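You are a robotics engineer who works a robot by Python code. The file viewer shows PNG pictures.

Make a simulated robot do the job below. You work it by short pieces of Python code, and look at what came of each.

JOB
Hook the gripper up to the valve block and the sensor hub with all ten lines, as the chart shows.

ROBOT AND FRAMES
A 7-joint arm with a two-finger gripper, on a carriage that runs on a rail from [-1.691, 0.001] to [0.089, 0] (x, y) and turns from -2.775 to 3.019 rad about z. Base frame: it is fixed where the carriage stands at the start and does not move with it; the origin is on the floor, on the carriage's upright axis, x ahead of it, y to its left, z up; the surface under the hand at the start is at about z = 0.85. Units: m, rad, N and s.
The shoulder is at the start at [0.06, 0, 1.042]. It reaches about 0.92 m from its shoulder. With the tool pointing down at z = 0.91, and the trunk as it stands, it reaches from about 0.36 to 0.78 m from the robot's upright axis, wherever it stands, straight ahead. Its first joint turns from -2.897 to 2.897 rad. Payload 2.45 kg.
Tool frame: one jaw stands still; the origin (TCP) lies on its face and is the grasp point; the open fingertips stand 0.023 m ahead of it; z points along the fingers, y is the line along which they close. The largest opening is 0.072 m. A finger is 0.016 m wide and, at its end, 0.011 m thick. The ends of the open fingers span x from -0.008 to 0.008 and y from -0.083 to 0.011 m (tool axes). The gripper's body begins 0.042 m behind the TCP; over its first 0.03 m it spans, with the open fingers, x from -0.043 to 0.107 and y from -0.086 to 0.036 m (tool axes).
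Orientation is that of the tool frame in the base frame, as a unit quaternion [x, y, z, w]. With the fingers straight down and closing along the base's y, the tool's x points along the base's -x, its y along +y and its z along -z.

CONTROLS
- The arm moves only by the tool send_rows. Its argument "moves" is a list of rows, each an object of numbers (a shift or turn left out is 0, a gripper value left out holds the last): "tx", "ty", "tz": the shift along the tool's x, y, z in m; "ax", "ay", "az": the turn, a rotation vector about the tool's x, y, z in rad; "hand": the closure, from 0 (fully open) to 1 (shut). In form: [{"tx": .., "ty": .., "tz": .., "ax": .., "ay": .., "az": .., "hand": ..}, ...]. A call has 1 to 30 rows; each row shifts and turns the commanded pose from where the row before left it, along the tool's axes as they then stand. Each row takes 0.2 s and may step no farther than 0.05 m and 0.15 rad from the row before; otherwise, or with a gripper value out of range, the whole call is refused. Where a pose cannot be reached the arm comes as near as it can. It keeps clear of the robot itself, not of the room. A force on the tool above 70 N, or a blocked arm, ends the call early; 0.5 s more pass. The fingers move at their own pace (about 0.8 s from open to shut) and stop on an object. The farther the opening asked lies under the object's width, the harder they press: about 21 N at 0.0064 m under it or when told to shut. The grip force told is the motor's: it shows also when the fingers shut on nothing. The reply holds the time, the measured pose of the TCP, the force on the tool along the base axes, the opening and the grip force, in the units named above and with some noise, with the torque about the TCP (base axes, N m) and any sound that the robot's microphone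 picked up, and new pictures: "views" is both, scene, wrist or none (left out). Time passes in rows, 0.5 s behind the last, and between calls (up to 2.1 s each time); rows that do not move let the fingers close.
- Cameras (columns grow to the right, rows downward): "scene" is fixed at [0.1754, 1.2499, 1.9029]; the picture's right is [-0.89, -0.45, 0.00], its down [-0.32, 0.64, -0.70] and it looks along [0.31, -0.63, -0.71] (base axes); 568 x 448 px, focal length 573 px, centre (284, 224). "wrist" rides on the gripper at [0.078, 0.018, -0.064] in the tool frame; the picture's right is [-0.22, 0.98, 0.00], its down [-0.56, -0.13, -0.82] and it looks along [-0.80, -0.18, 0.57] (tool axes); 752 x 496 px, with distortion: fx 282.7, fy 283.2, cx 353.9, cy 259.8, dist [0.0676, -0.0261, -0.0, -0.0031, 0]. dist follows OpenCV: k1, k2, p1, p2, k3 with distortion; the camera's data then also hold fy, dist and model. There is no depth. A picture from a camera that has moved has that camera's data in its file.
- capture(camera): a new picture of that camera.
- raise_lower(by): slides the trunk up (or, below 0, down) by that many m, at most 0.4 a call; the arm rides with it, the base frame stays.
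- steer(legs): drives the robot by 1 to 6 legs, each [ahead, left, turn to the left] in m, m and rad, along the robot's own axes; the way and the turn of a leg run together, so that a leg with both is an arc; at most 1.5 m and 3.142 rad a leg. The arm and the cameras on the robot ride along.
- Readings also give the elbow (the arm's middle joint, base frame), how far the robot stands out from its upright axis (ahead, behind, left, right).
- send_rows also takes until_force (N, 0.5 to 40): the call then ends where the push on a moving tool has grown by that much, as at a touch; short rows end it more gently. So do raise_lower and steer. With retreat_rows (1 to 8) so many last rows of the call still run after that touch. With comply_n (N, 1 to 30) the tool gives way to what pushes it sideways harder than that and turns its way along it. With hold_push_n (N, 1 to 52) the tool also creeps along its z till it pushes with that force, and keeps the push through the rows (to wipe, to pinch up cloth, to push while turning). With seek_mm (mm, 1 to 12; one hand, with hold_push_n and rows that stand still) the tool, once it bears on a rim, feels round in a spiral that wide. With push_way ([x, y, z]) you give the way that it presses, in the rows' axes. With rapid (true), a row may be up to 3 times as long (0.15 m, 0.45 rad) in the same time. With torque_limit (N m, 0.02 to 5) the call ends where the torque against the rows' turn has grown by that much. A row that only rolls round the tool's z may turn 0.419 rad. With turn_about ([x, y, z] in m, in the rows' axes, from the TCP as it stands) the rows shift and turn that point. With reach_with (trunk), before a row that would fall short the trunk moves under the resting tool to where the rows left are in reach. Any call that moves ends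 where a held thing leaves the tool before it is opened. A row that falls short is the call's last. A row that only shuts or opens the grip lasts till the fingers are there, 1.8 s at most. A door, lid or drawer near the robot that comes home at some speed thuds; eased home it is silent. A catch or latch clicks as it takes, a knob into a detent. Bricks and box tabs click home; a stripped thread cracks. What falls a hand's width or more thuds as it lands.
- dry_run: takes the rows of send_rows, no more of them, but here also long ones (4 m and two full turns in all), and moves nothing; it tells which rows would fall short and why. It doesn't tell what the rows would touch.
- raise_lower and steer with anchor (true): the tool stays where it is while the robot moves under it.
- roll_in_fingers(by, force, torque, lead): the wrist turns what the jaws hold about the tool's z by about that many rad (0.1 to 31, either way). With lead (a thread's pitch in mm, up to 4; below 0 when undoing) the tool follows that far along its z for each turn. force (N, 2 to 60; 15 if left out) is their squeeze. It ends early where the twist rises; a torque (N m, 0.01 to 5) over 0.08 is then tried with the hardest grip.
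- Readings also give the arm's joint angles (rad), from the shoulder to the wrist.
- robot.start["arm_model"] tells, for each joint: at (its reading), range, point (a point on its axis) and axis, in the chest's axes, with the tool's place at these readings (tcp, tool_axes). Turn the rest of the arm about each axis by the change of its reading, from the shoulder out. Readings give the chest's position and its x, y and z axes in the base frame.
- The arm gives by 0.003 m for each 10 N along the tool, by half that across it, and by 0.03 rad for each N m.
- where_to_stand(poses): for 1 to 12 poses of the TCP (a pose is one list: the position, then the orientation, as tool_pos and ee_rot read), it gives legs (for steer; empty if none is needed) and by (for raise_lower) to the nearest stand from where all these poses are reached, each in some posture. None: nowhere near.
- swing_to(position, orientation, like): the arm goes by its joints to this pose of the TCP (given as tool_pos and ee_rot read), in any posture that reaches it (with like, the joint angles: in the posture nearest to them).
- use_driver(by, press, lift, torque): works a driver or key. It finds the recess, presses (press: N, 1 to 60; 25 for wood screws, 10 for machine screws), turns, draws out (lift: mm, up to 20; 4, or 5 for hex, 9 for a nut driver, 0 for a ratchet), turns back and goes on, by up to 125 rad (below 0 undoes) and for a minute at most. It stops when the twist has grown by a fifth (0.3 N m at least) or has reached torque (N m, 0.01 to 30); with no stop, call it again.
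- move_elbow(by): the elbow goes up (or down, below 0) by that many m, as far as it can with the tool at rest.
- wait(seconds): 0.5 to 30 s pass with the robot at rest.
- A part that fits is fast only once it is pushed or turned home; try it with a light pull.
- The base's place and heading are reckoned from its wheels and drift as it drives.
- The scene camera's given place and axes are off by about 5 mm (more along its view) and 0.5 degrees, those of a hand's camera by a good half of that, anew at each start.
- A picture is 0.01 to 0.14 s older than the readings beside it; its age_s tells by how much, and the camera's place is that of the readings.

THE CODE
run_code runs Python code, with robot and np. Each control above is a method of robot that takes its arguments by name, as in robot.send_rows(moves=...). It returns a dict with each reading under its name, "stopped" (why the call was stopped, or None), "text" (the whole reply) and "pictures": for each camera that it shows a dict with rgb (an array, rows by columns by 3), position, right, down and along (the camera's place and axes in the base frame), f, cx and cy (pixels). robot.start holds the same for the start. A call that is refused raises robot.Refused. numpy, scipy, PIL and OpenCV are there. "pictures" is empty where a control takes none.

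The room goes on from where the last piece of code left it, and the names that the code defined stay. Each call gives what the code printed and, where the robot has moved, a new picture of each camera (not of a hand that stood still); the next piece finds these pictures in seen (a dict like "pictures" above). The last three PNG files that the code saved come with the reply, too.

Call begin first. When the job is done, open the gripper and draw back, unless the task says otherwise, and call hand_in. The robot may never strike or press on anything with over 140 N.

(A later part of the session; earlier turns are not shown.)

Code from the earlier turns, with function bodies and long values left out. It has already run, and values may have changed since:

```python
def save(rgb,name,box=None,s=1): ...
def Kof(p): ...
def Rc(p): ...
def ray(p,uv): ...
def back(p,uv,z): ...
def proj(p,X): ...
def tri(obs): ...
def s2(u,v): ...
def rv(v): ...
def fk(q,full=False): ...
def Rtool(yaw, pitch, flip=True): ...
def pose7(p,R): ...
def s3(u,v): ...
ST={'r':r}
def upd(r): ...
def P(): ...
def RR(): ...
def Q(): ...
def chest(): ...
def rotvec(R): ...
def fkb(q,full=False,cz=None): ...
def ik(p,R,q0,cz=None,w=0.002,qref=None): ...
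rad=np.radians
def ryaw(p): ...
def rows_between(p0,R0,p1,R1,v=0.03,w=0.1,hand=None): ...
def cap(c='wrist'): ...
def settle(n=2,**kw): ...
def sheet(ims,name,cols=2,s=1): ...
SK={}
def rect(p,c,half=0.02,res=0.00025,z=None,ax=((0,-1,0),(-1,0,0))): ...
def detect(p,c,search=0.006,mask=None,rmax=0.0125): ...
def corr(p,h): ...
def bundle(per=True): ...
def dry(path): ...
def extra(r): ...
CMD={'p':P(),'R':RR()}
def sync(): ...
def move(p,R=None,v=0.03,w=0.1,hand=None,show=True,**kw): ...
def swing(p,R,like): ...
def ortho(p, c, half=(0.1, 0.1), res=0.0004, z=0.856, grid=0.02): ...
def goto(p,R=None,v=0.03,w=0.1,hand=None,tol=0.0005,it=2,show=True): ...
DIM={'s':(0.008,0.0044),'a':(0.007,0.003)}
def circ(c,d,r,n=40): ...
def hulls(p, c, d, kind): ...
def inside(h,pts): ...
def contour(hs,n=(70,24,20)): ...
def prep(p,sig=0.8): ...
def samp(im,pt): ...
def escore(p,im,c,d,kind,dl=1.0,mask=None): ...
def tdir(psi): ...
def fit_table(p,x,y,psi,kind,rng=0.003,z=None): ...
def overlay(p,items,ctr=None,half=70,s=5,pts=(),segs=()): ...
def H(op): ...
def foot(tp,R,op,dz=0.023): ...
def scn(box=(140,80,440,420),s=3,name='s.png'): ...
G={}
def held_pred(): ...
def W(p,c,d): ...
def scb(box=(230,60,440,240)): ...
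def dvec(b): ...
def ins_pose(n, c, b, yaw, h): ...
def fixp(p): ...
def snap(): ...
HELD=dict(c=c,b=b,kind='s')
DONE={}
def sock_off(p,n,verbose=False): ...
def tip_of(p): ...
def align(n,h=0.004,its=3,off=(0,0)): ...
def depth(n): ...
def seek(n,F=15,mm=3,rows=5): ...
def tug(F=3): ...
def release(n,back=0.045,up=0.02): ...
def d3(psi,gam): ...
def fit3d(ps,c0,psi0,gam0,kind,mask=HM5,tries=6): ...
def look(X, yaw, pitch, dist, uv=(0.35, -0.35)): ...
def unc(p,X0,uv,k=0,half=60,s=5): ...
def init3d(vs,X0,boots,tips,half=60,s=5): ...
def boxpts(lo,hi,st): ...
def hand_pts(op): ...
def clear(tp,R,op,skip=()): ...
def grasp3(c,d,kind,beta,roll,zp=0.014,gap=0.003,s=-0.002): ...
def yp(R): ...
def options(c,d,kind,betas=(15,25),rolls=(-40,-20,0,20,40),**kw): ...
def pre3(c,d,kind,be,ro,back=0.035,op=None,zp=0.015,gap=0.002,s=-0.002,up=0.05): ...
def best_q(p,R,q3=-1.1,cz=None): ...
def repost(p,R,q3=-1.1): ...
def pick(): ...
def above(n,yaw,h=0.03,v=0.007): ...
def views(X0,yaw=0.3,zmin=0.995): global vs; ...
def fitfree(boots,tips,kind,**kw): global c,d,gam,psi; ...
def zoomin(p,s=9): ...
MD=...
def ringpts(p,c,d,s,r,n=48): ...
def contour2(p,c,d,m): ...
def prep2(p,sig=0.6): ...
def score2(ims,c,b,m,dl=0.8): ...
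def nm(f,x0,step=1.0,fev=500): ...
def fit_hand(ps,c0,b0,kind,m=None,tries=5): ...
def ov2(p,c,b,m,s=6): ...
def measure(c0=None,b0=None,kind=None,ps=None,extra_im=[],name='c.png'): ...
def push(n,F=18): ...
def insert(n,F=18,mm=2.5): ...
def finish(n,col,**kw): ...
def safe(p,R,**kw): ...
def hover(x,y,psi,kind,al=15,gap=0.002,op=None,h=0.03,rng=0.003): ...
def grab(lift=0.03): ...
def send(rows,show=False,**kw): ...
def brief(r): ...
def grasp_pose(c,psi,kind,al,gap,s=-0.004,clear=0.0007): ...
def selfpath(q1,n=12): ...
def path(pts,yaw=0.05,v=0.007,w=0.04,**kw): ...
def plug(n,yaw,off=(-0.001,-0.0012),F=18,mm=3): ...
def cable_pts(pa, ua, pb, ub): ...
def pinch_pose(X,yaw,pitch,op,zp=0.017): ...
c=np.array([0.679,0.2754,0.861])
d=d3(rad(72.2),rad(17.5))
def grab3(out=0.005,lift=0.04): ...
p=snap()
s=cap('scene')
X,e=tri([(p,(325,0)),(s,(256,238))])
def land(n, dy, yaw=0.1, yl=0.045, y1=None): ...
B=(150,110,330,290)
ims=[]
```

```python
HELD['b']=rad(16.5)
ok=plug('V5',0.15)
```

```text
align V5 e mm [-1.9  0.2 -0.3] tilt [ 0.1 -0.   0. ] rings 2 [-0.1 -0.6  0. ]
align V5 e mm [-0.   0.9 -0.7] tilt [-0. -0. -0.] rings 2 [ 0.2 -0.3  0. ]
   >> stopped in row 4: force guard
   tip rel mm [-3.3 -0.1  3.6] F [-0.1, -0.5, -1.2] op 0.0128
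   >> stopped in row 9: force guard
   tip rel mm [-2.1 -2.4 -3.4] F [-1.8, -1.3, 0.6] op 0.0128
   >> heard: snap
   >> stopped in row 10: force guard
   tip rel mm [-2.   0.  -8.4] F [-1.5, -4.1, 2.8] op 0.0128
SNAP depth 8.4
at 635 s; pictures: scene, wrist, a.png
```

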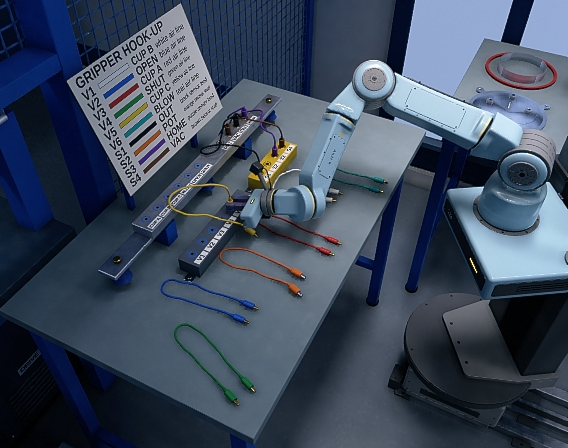

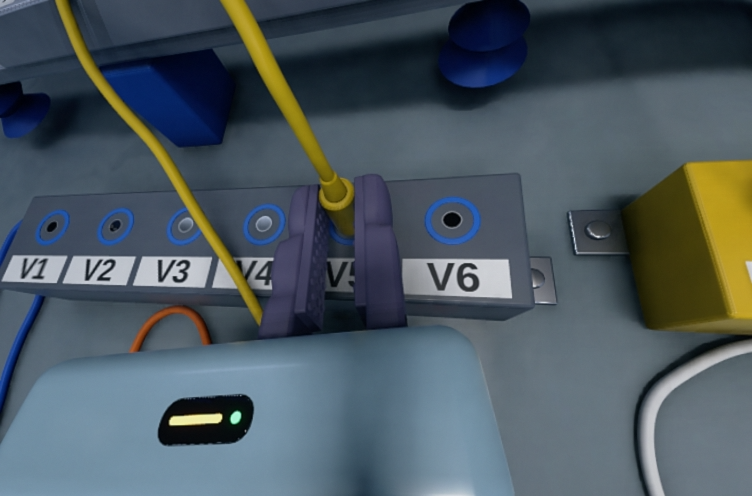

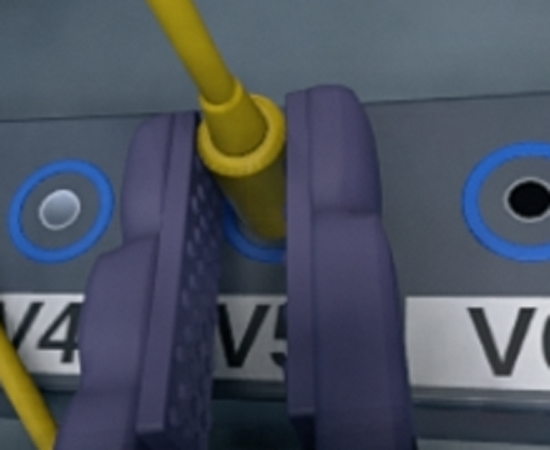

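```python
finish('V5','yellow',up=0.03)
move(CMD['p']+[-0.03,0,0.05],show=False)
views([0.695,0.40,0.866],yaw=0.35)
```

```text
>> stopped in row 5: force guard
   tug: rose mm 0.2 F [-0.6, -0.9, -2.2] held
p [0.7052, 0.3467, 0.9564] F [0.0, 0.1, -0.1] op 0.0196 q [ 0.6   1.12  0.97  1.9   0.96 -1.58  2.68] 
   err mm [-0.1  2.1  0.2] rot [ 0.003  0.    -0.   ]
[ 0.841  0.979  1.255  1.953  1.513 -1.1    1.885]
at 647 s; pictures: scene, wrist, a.png
```

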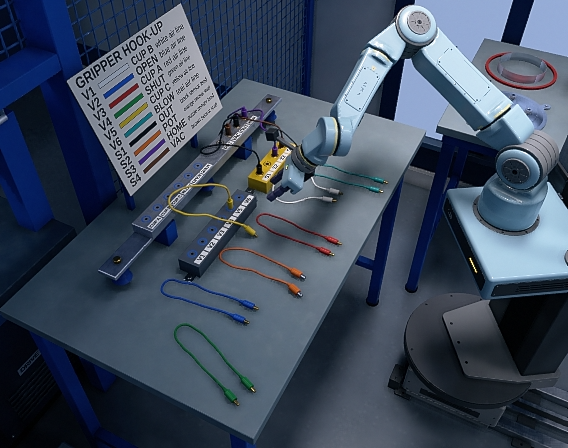

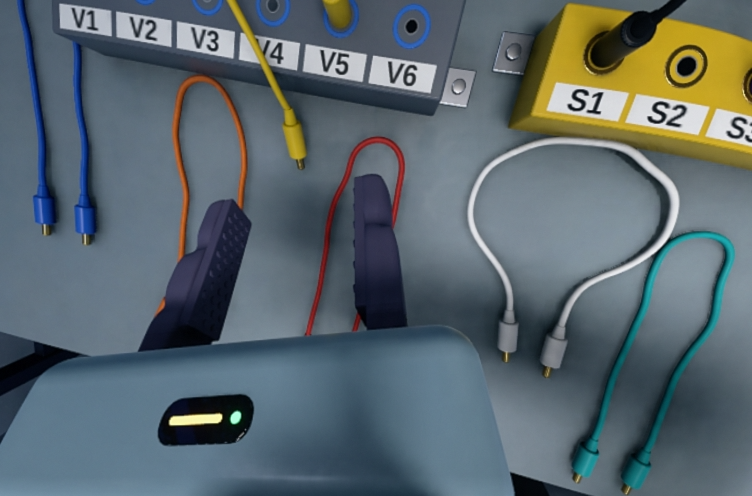

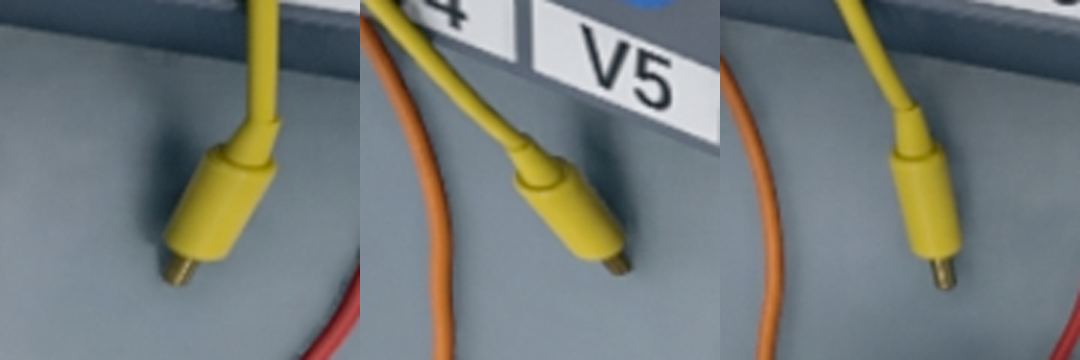

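```python
fitfree([(263,120),(518,146),(905,108)],[(176,277),(623,268),(946,286)],'a',betas=(20,),rolls=(0,),zp=0.017)
tp,R=grasp3(c,d,'a',20,0,0.0165);t=dry([(tp-0.035*R[:,2]+[0,0,0.05],R),(tp,R)]);print(t)
def pre3(c,d,kind,be,ro,back=0.035,op=None,zp=0.016,gap=0.003,s=-0.003,up=0.05):
    op=2*DIM[kind][0]+gap+0.005 if op is None else op
    tp,R=grasp3(c,d,kind,be,ro,zp,gap,s);print(yp(R),clear(tp,R,op)[:4])
    G.update(c=c,d=d,kind=kind,be=be,op=op,tp=tp,R=R,zp=zp,gap=gap,s=s)
    a=tp-back*R[:,2]
    t=dry([(a+[0,0,up],R),(a,R),(tp,R)])
    if 'every row' not in t: print(t);return None
    if up: move(a+[0,0,up],R,hand=H(op),show=False)
    move(a,R,v=0.008,hand=H(op),until_force=6,show=False);goto(a,R,it=1)
    p=snap()
    save(overlay(p,[(c,d,kind)],segs=foot(tp,R,op,G['zp']),half=60,s=3),'a.png')
    return p
p=pre3(c,d,'a',20,0,zp=0.0165)
```

```text
init [0.7089 0.3947 0.8812] [0.6726 0.3894 0.8521] len 0.0469 [array([0.4, 0.7]), array([-1. , -1.4]), array([0.4, 0.7])] [array([-0.1,  1.4]), array([-0.7, -0.9]), array([ 0.6, -0.4])]
  fit3d [0.6917 0.3924 0.8671] [ 8.4 39.3] 9.0
  fit3d [0.6915 0.3923 0.8672] [ 7.8 39.5] 9.0
  fit3d [0.6916 0.3923 0.8672] [ 8.4 39.4] 9.0
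20 0 yaw/pitch/roll [ 8. 71.  0.] wrist 0.6 ik 0.0 [ 0.6  1.3  1.2  1.5  2.  -1.3  1.7] [(9.5, 'fix', 'table'), (9.5, 'mov', 'table'), (21.1, 'fix', 'valve')]
every row is in reach
[ 8. 71.  0.] [(9.7, 'fix', 'table'), (9.7, 'mov', 'table'), (20.2, 'fix', 'valve'), (24.9, 'mov', 'valve')]
p [0.6802, 0.3813, 0.9182] F [0.3, 1.5, 0.3] op 0.0206 q [ 0.55  1.16  1.12  1.48  2.06 -1.29  1.69] 
   err mm [1.7 0.5 0.6] rot [-0.001  0.001 -0.007]
at 651 s; pictures: scene, wrist, b.png, a.png
```

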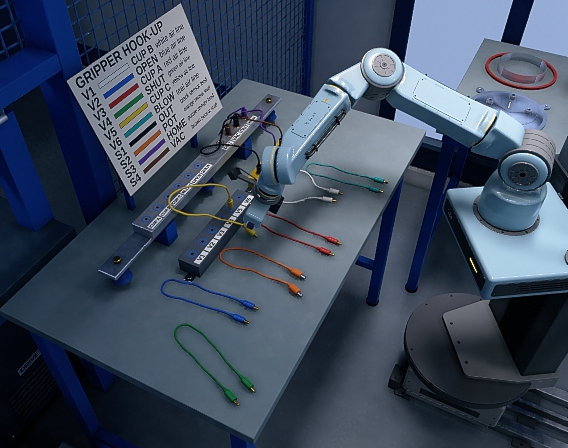

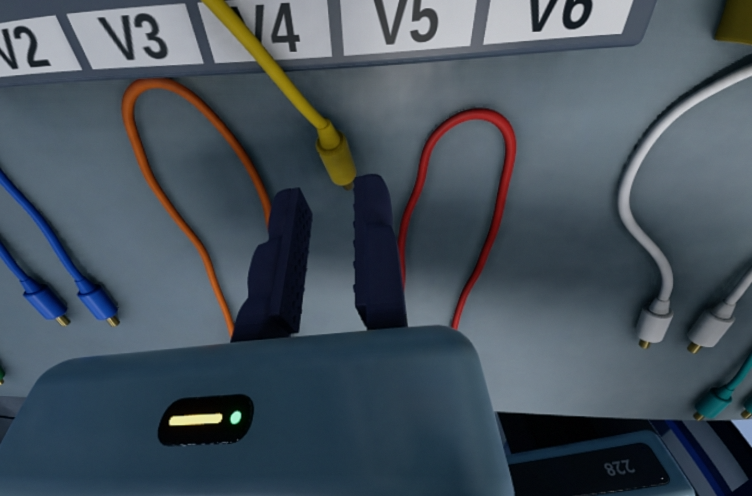

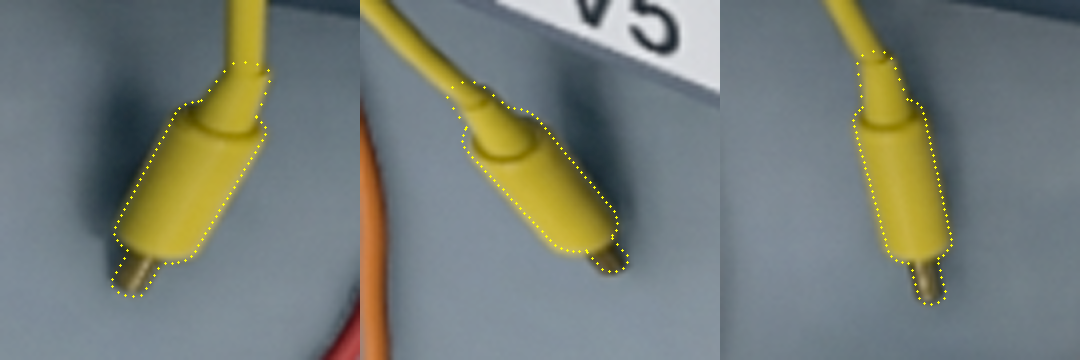

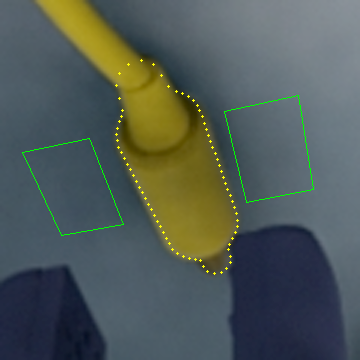

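```python
B=(120,110,300,280);ims=[]
if grab3():
    bd=np.degrees(HELD['b'])
    for a in [([0.70,0.45,0.99],48,0.4),([0.76,0.55,1.02],bd,0.65),([0.85,0.53,1.03],bd,0.6)]:
        if not path([a],v=0.012,w=0.08,until_force=5): break
        ims.append(scb(B))
    else:
        p0=snap();above('CUPC',0.5,h=0.035);measure(ps=[p0]);ims.append(scb(B))
    sheet(ims,'b.png',cols=4,s=2)
```

```text
reach err (tool axes) mm [ 2.4 -0.1 -1.3]
opening 0.013 21.0
in hand [-1.9 -5.3 16. ] 19.2 score 5.56 prior [-1.3 -5.4 15. ] 20.0 tip [-25.6  -5.3  24.3]
p [0.7017, 0.4487, 0.9909] F [-0.3, 0.1, 0.8] op 0.013 q [ 0.5   1.11  1.17  1.5   1.62 -1.11  1.66] 
p [0.7615, 0.5493, 1.0214] F [0.0, -0.2, -1.2] op 0.013 q [ 0.39  1.3   1.23  1.24  0.83 -0.78  1.71] 
p [0.8523, 0.5293, 1.0309] F [0.2, -0.9, -0.3] op 0.013 q [ 0.3   1.33  1.1   0.82  1.09 -0.49  1.32] 
every row is in reach [(4.6, 'fix', 'bar'), (4.6, 'mov', 'bar'), (13.0, 'slab', 'bar'), (24.0, 'box', 'bar')]
p [0.8747, 0.439, 1.0169] F [0.4, 0.8, -0.1] op 0.013 q [ 0.51  1.32  1.17  1.05  0.88 -0.61  1.56] 
   err mm [ 1.3 -1.1  0.5] rot [ 0.005  0.    -0.005]
in hand [-2.9 -5.5 17. ] 18.9 score 6.38 prior [-1.9 -5.3 16. ] 19.2 tip [-26.6  -5.5  25.1]
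at 675 s; pictures: scene, wrist, c.png, b.png
```

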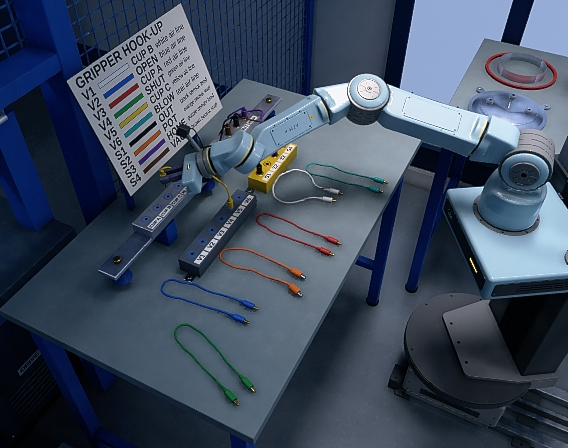

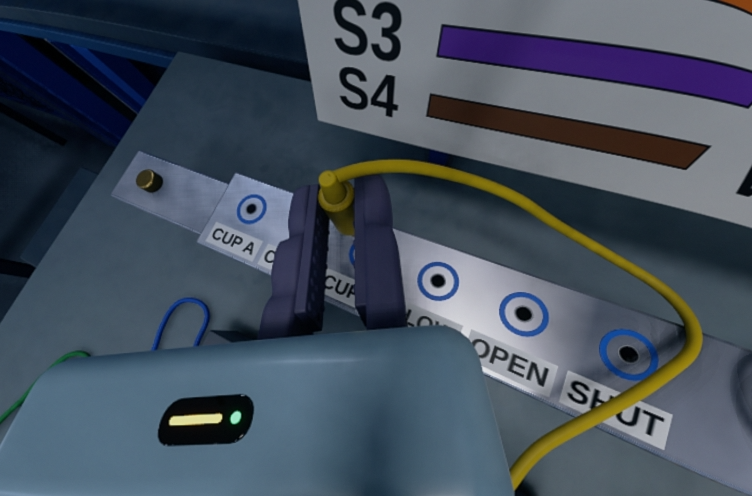

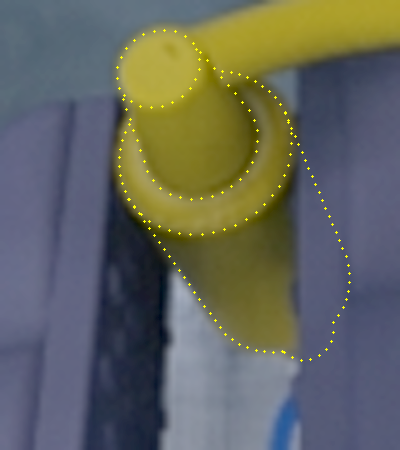

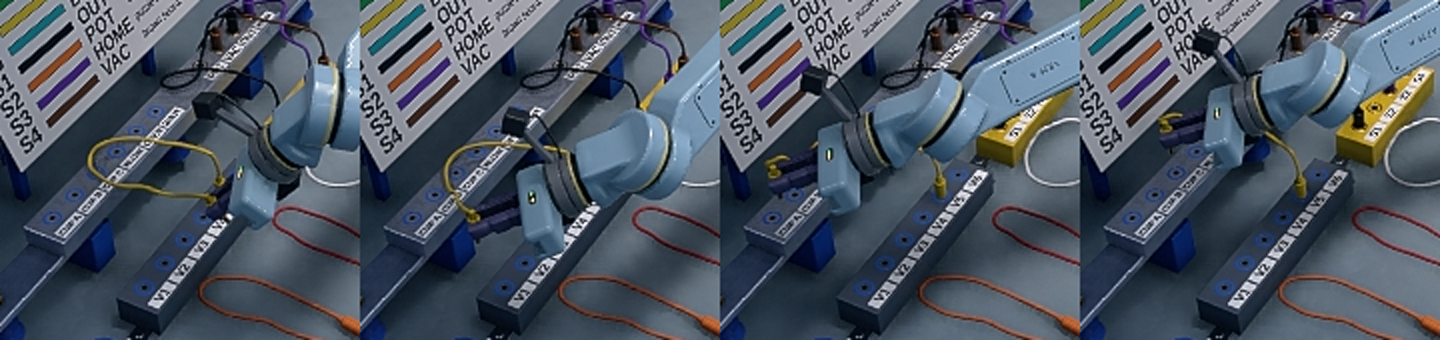

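```python
ok=plug('CUPC',0.5)
```

```text
align CUPC e mm [-0.8 -0.4 -3.1] tilt [0.  0.1 0. ] rings 4 [ 0.7 -0.7  0. ]
align CUPC e mm [ 0.2 -0.5 -0.5] tilt [0.1 0.1 0. ] rings 4 [ 0.  -1.2  0. ]
   >> stopped in row 8: force guard
   tip rel mm [-0.5  0.2 -1.1] F [0.1, 0.4, -0.8] op 0.013
   >> heard: snap
   tip rel mm [-0.  -0.2 -9.5] F [-1.6, -0.5, 15.0] op 0.013
SNAP depth 9.5
at 682 s; pictures: scene, wrist, a.png
```

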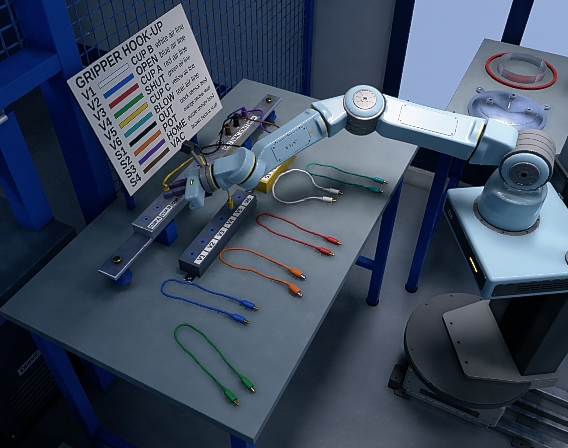

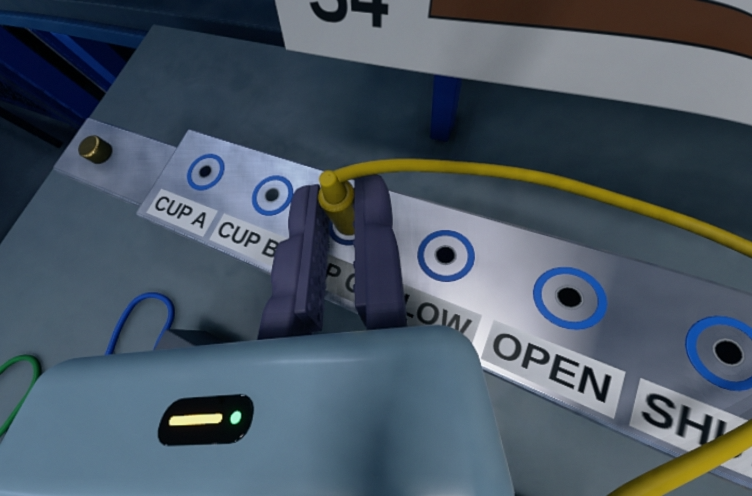

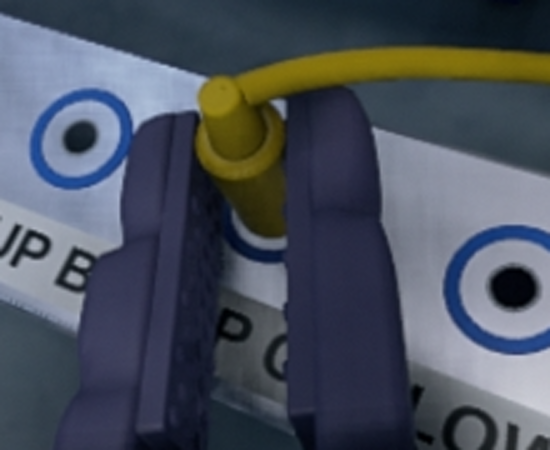

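```python
def finish(n,col,**kw):
    if ST['r']['wrist_force'][2]>4:
        r=move(np.r_[CMD['p'][:2],P()[2]],v=0.002,show=False);print('   eased',r['wrist_force'])
    r=tug();release(n,**kw);DONE[n]=col
finish('CUPC','yellow')
move([0.76,0.38,1.07],Rtool(0.4,rad(25)),hand=H(0.05),show=False);save(snap()['rgb'],'b.png',(100,20,752,350),1.1)
safe([0.60,0.41,1.0],Rtool(0.2,rad(52)));pb=snap()
f=fit_table(pb,0.532,0.456,rad(-10),'s',rng=0.005);print(f)
hover(f[0][0],f[0][1],f[1],'s',al=16)
```

```text
eased [-3.9, -0.8, 1.5]
   >> stopped in row 5: force guard
   tug: rose mm 0.2 F [-0.6, -1.1, -0.7] held
p [0.8371, 0.416, 1.0077] F [0.7, -0.1, -0.2] op 0.0197 q [ 0.63  1.31  1.23  1.31  0.76 -0.76  1.76] 
   err mm [0.4 0.3 0.1] rot [0.002 0.    0.001]
p [0.6003, 0.4082, 1.0] F [0.3, 0.5, 0.9] op 0.0497 q [ 0.53  0.94  1.18  1.84  1.76 -1.32  2.14] 
   err mm [ 0.3 -1.8  0. ] rot [ 0.001  0.009 -0.001]
(array([0.5331, 0.4553, 0.8575]), np.float64(-0.19751716740420516), np.float64(7.350058078765869))
fit [0.5315 0.4551 0.8575] -9.9 score 6.66 shift [-1.6 -0.2] q [ 0.469  1.23   1.197  1.473  2.684 -1.471  1.991]
at 696 s; pictures: scene, wrist, b.png, a.png
```

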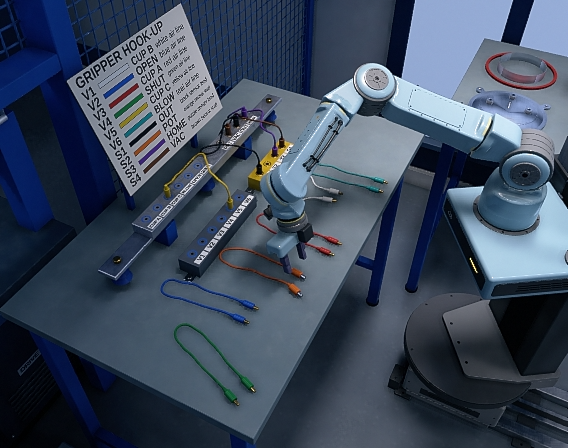

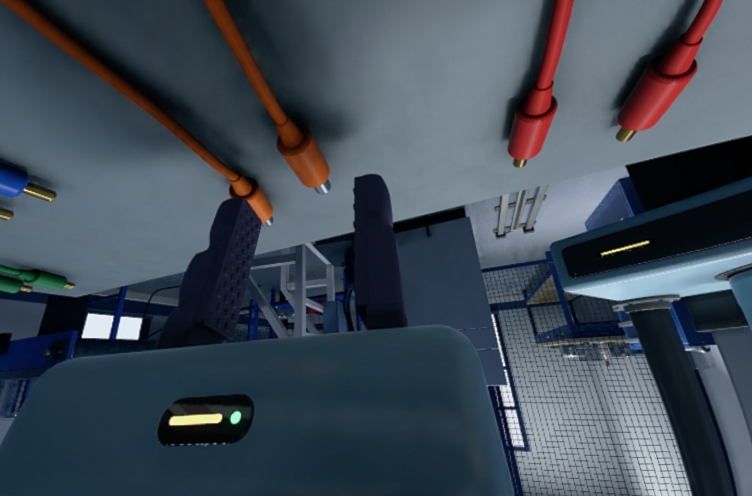

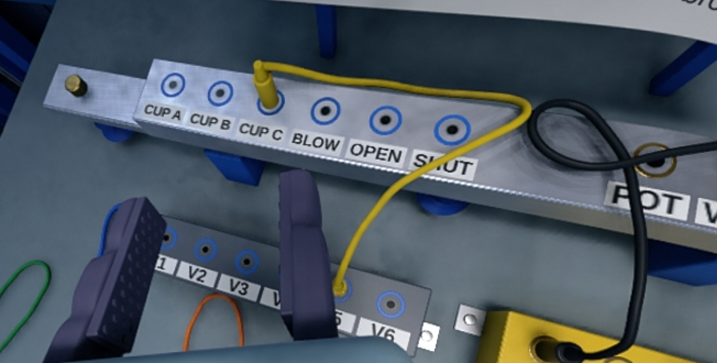

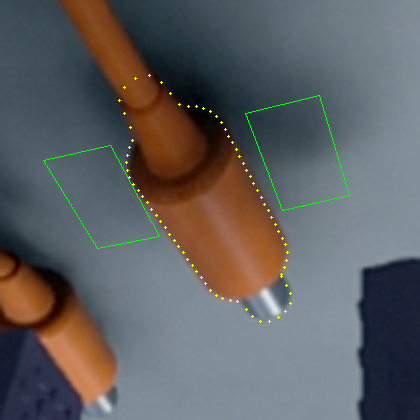

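```python
def pick():
    if not grab(): return False
    if abs(ST['r']['opening']-2*DIM[G['kind']][0])>0.002: print('BAD GRIP');return False
    c_,d_=held_pred();c_[1]+=0.0011;G['b_table']=np.arcsin(d_[2]);measure(c_+[0.002,0,-0.002],G['b_table'],G['kind']);return True
if pick():
    path([([0.53,0.45,1.0],92),([0.53,0.44,1.12],80),([0.54,0.42,1.26],68)],yaw=0.0,v=0.012,w=0.06) and path([([0.57,0.17,1.26],68)],yaw=-0.1,v=0.012)
    upd(robot.wait(seconds=2))
```

```text
>> stopped in row 8: force guard
touch dz mm -0.9 xy err [-0.4 -1.2]
opening 0.0149 20.4
in hand [-2.5 -6.4 16. ] 16.3 score 5.27 prior [-1.9 -6.4 17.3] 15.9 tip [-26.5  -6.4  23. ]
p [0.5389, 0.4227, 1.2609] F [-0.6, 0.3, -1.1] op 0.0149 q [ 0.39  0.63  1.26  1.23  2.78 -1.91  1.92] 
p [0.5701, 0.1709, 1.2606] F [0.6, 0.3, -0.4] op 0.0149 q [ 1.36  0.55  1.74  1.67  2.77 -1.68  1.64]
at 718 s; pictures: scene, wrist, c.png
```

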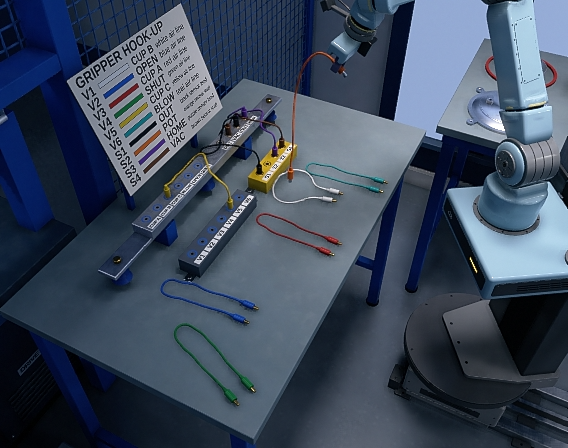

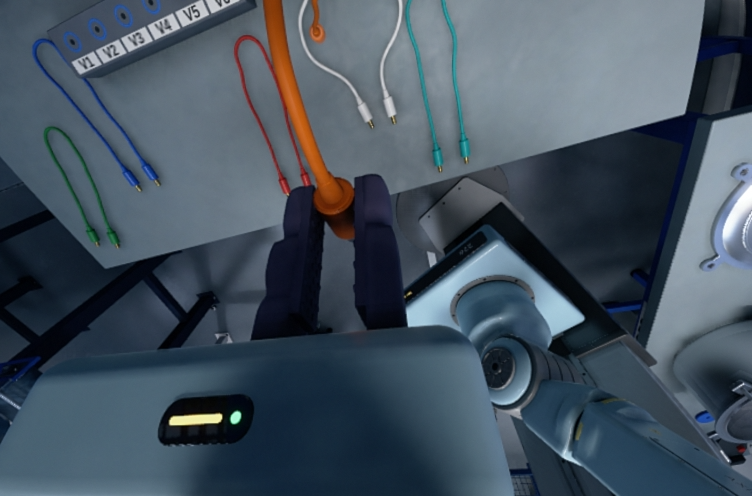

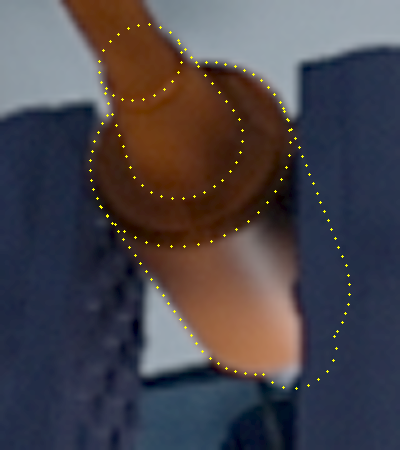

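```python
p=snap();s=cap('scene');X,e=tri([(p,(317,32)),(s,(290.5,176))]);print(X,e,X-P())
B=(190,70,370,230);ims=[]
y=0.19-(X[1]-P()[1])
if path([([0.57,y,1.23],62),([0.585,y,1.185],57),([0.64,y,1.135],42),([0.70,y,1.09],28),([0.745,0.155,1.04],16)],yaw=-0.15):
    ims.append(scb(B));p0=snap();move(CMD['p']+[0,0,-0.03],v=0.007,show=False);measure(ps=[p0]);ims.append(scb(B))
    sheet(ims,'b.png',cols=2,s=3)
```

```text
[0.6737 0.2169 0.9123] [array([-0.8, -1.4]), array([0.6, 0.1])] [ 0.1037  0.0465 -0.3484]
p [0.7452, 0.1547, 1.0397] F [-0.3, -0.4, 0.4] op 0.0149 q [ 1.02  1.    1.15  2.    1.09 -1.61  2.58] 
in hand [-2.2 -6.3 16. ] 17.3 score 6.73 prior [-2.5 -6.4 16. ] 16.3 tip [-26.   -6.3  23.4]
at 733 s; pictures: scene, wrist, c.png, b.png
```

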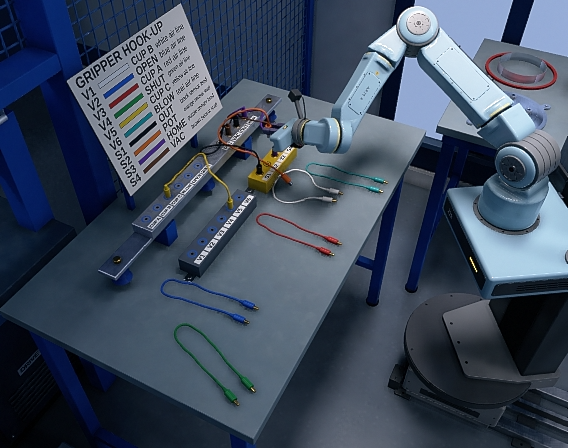

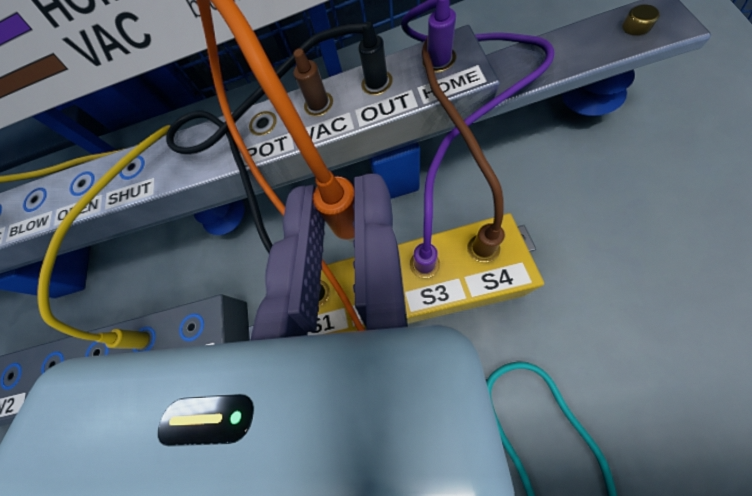

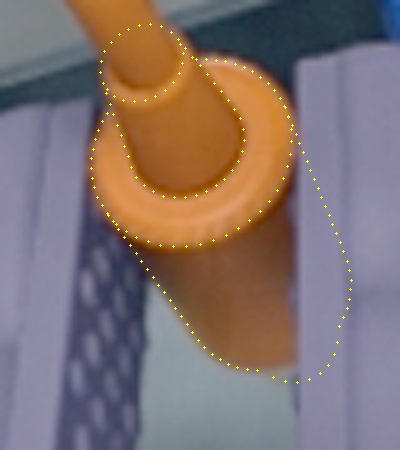

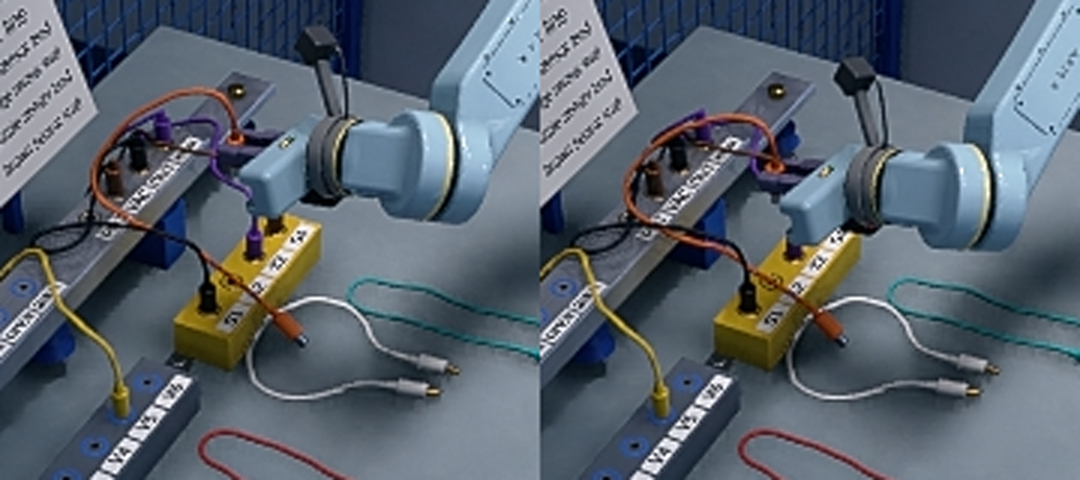

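```python
HELD['b']=rad(16.6)
above('S2',0.15,h=0.025);save(snap()['rgb'],'b.png',(180,100,500,340),2)
```

```text
every row is in reach [(4.8, 'fix', 'hub'), (4.8, 'mov', 'hub'), (8.2, 'mov', 'S1'), (13.3, 'fix', 'S3')]
p [0.75, 0.1573, 0.9453] F [0.2, 0.4, 0.3] op 0.0149 q [ 1.1   1.19  1.06  2.03  0.59 -1.33  2.48] 
   err mm [-0.3 -0.1 -0.4] rot [-0.002 -0.     0.004]
at 736 s; pictures: scene, wrist, b.png
```

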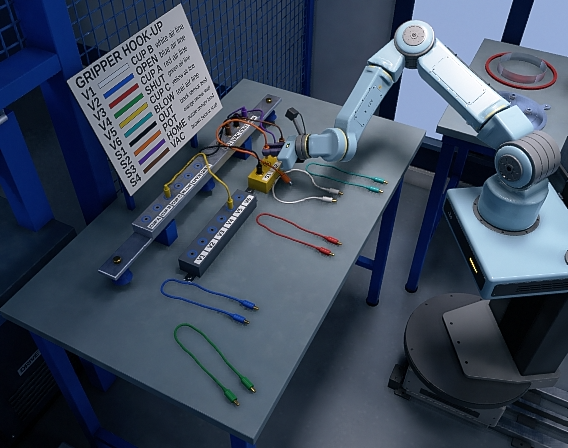

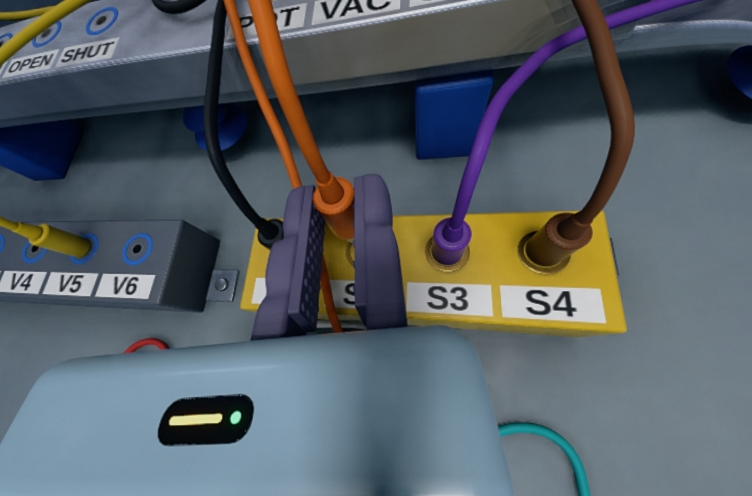

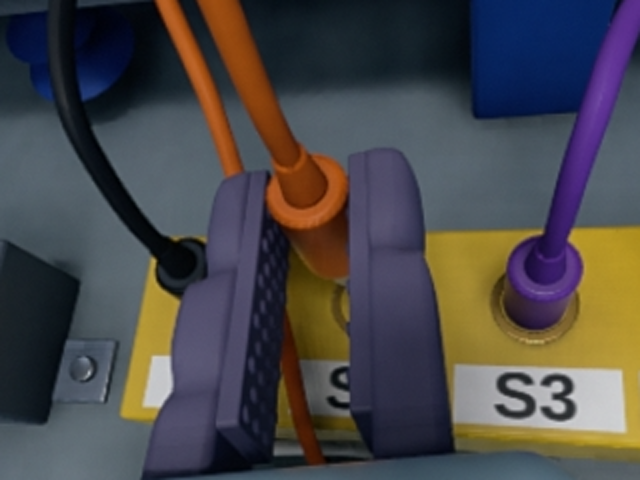

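```python
ok=plug('S2',0.15)
```

```text
align S2 e mm [ 0.7 -2.  -2.5] tilt [-0.1 -0.1 -0. ] rings 0 [0. 0. 0.]
align S2 e mm [-0.7  1.   0. ] tilt [0.4 0.2 0. ] rings 0 [0. 0. 0.]
   >> stopped in row 5: force guard
   tip rel mm [-1.  -1.3  0.6] F [-2.1, -0.9, -1.0] op 0.0149
   >> stopped in row 8: force guard
   tip rel mm [-0.2 -1.9 -3.6] F [0.9, 0.1, -0.5] op 0.0149
   >> heard: snap
   >> stopped in row 10: force guard
   tip rel mm [-1.2 -1.  -9.1] F [-1.9, -2.1, 1.3] op 0.0149
SNAP depth 9.1
at 745 s; pictures: scene, wrist, a.png
```

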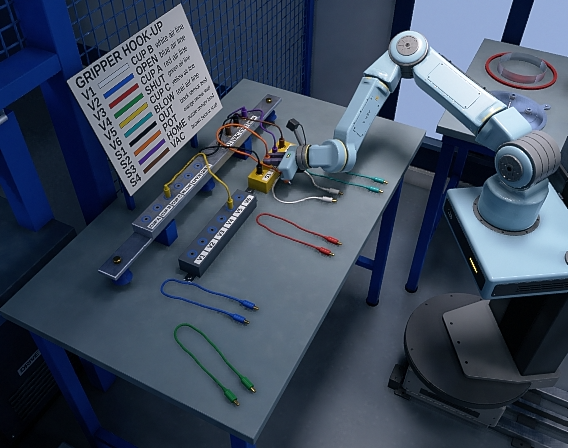

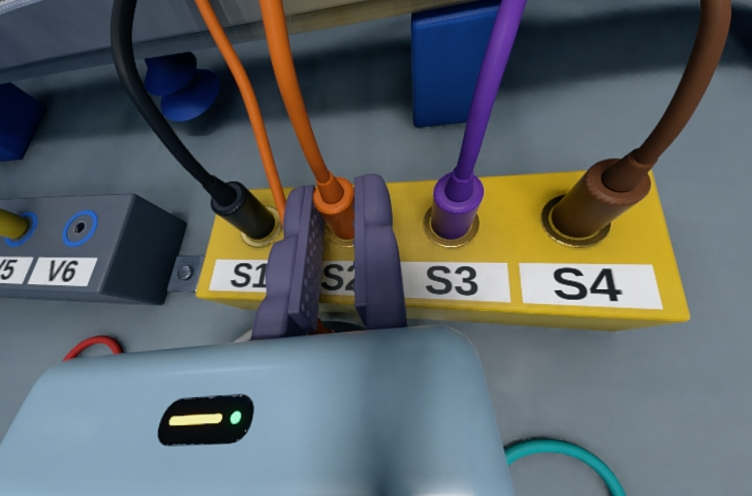

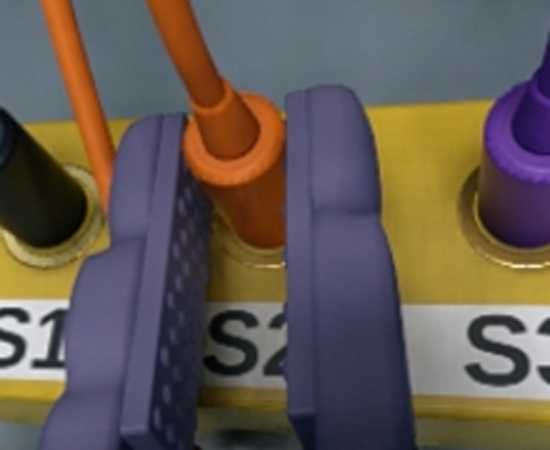

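```python
finish('S2','orange',up=0.035)
move(CMD['p']+[-0.03,0,0.06],show=False)
views([0.70,0.18,0.866],yaw=0.25,zmin=1.01)
```

```text
>> stopped in row 5: force guard
   tug: rose mm 1.0 F [-0.8, -0.3, -1.4] held
p [0.7073, 0.1463, 0.961] F [-0.5, -0.2, -1.0] op 0.0217 q [ 1.16  1.15  1.1   2.19  0.64 -1.44  2.54] 
   err mm [ 0.4 -0.5  0.4] rot [-0.002  0.009  0.003]
[ 1.424  0.836  1.299  2.21   1.354 -0.78   1.735]
at 757 s; pictures: scene, wrist, a.png
```

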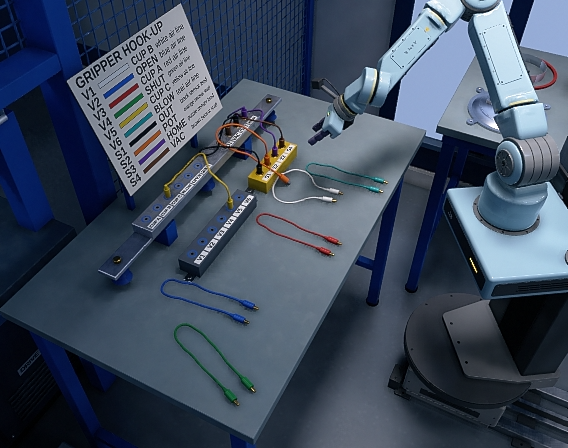

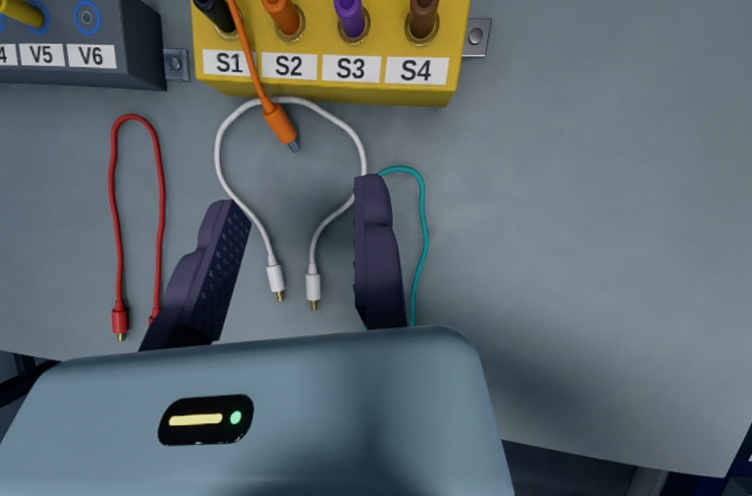

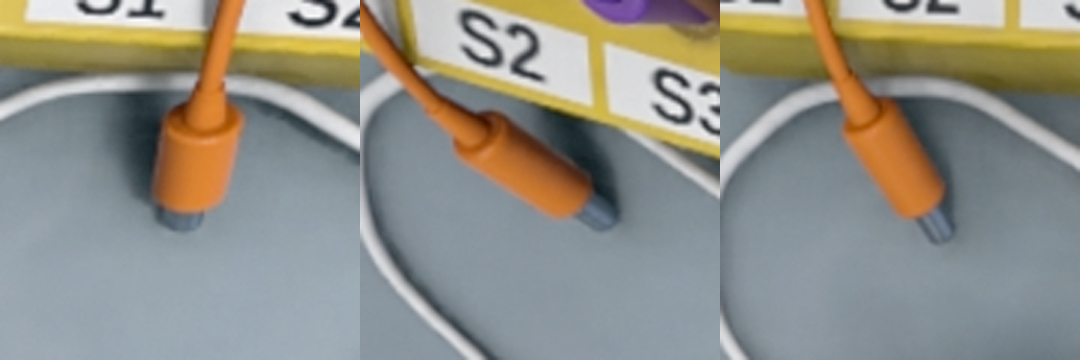

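```python
fitfree([(211,85),(436,108),(845,80)],[(181,218),(606,218),(941,233)],'s',betas=(20,),rolls=(0,10),zp=0.016)
p=pre3(c,d,'s',20,5,zp=0.016)
```

```text
init [0.7194 0.1865 0.8867] [0.6904 0.1734 0.8522] len 0.0469 [array([-0.1,  1.6]), array([ 0.4, -0.4]), array([-0.7, -1.4])] [array([-0.3,  1.1]), array([-0.3, -0.2]), array([ 0.3, -0.9])]
  fit3d [0.7052 0.1804 0.8701] [24.6 47.3] 8.66
  fit3d [0.7052 0.1803 0.8701] [25.3 47.1] 8.66
  fit3d [0.7052 0.1803 0.8701] [25.9 46.9] 8.64
20 0 yaw/pitch/roll [25. 63.  0.] wrist 0.502 ik 0.0 [ 1.1  1.2  1.1  1.9  1.7 -0.9  1.3] [(2.0, 'fix', 'hub'), (11.1, 'fix', 'table'), (11.1, 'mov', 'table')]
20 10 yaw/pitch/roll [ 5. 62.  7.] wrist 0.497 ik 0.0 [ 1.   1.1  1.1  1.9  1.6 -1.   1.5] [(4.0, 'fix', 'hub'), (8.5, 'mov', 'table'), (12.4, 'fix', 'table')]
[14. 62.  3.] [(2.4, 'fix', 'hub'), (10.5, 'mov', 'table'), (12.5, 'fix', 'table'), (14.5, 'mov', 'hub')]
p [0.6884, 0.1636, 0.9199] F [0.0, -0.3, 0.6] op 0.0227 q [ 1.05  0.99  1.06  1.92  1.7  -0.85  1.38] 
   err mm [ 0.5 -1.9  1.8] rot [-0.002  0.001  0.001]
at 762 s; pictures: scene, wrist, b.png, a.png
```

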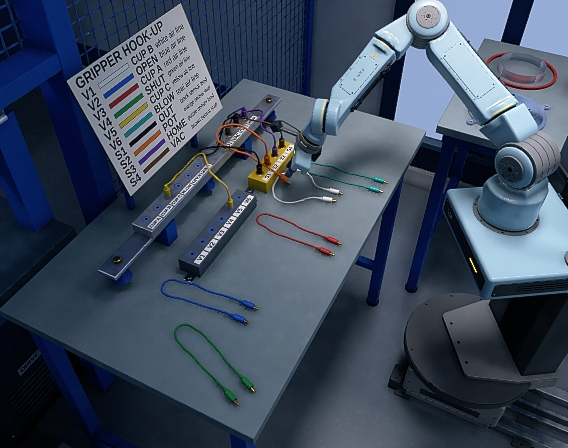

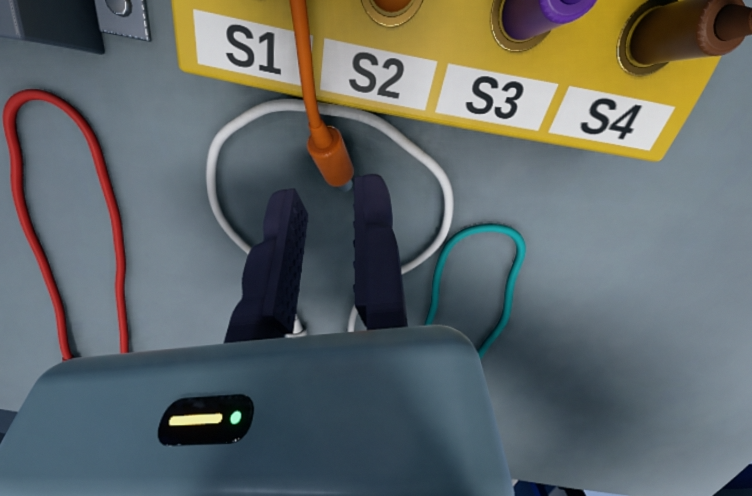

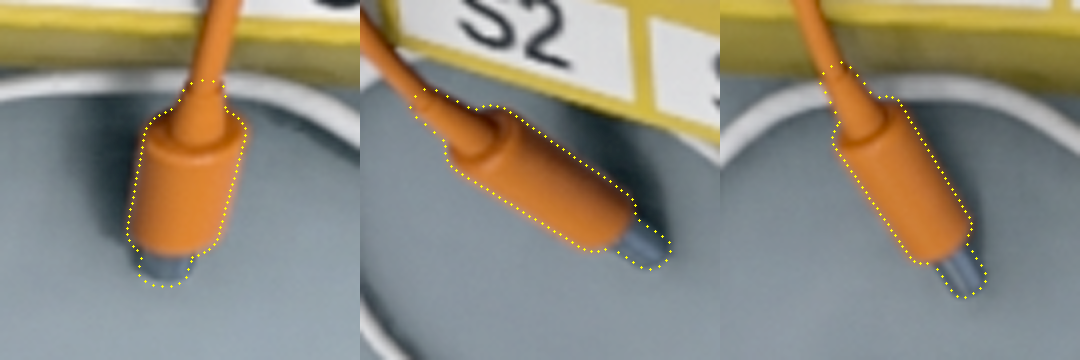

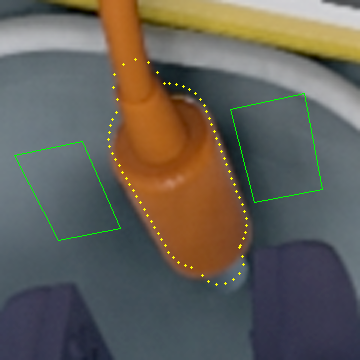

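```python
B=(170,70,350,230);ims=[]
if grab3():
    bd=np.degrees(HELD['b'])
    for a in [([0.70,0.20,1.03],45,0.25),([0.77,0.29,1.07],bd,0.35),([0.87,0.27,1.07],bd,0.3)]:
        if not path([a],v=0.012,w=0.08,until_force=5): break
        ims.append(scb(B))
    else:
        p0=snap();above('POT',0.25,h=0.05);measure(ps=[p0]);ims.append(scb(B))
    sheet(ims,'b.png',cols=4,s=2)
```

```text
reach err (tool axes) mm [-0.6  1.8 -0.2]
opening 0.0147 21.3
in hand [ 0.4 -6.5 15.4] 22.6 score 5.51 prior [-1.3 -6.4 14.5] 20.0 tip [-22.7  -6.5  25. ]
p [0.6995, 0.1992, 1.0309] F [0.3, 0.1, -0.7] op 0.0147 q [ 1.08  0.83  1.18  1.97  1.47 -0.84  1.76] 
p [0.7699, 0.287, 1.0703] F [-0.4, -0.4, -0.3] op 0.0147 q [ 0.92  1.02  1.23  1.78  0.96 -0.95  2.  ] 
p [0.8697, 0.2683, 1.0704] F [0.7, -0.6, 0.1] op 0.0147 q [ 0.83  1.09  1.13  1.4   1.02 -0.73  1.73] 
every row is in reach [(1.7, 'fix', 'bar'), (1.7, 'mov', 'bar'), (11.6, 'fix', 'VAC'), (21.2, 'mov', 'ext')]
p [0.8698, 0.1984, 1.0304] F [0.4, 0.1, -0.8] op 0.0147 q [ 0.97  1.16  1.16  1.5   0.88 -0.75  1.81] 
   err mm [-1.7 -1.5  0.8] rot [ 0.007 -0.006 -0.003]
in hand [ 0.6 -6.3 14.9] 20.8 score 6.4 prior [ 0.4 -6.5 15.4] 22.6 tip [-22.7  -6.3  23.8]
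at 786 s; pictures: scene, wrist, c.png, b.png
```

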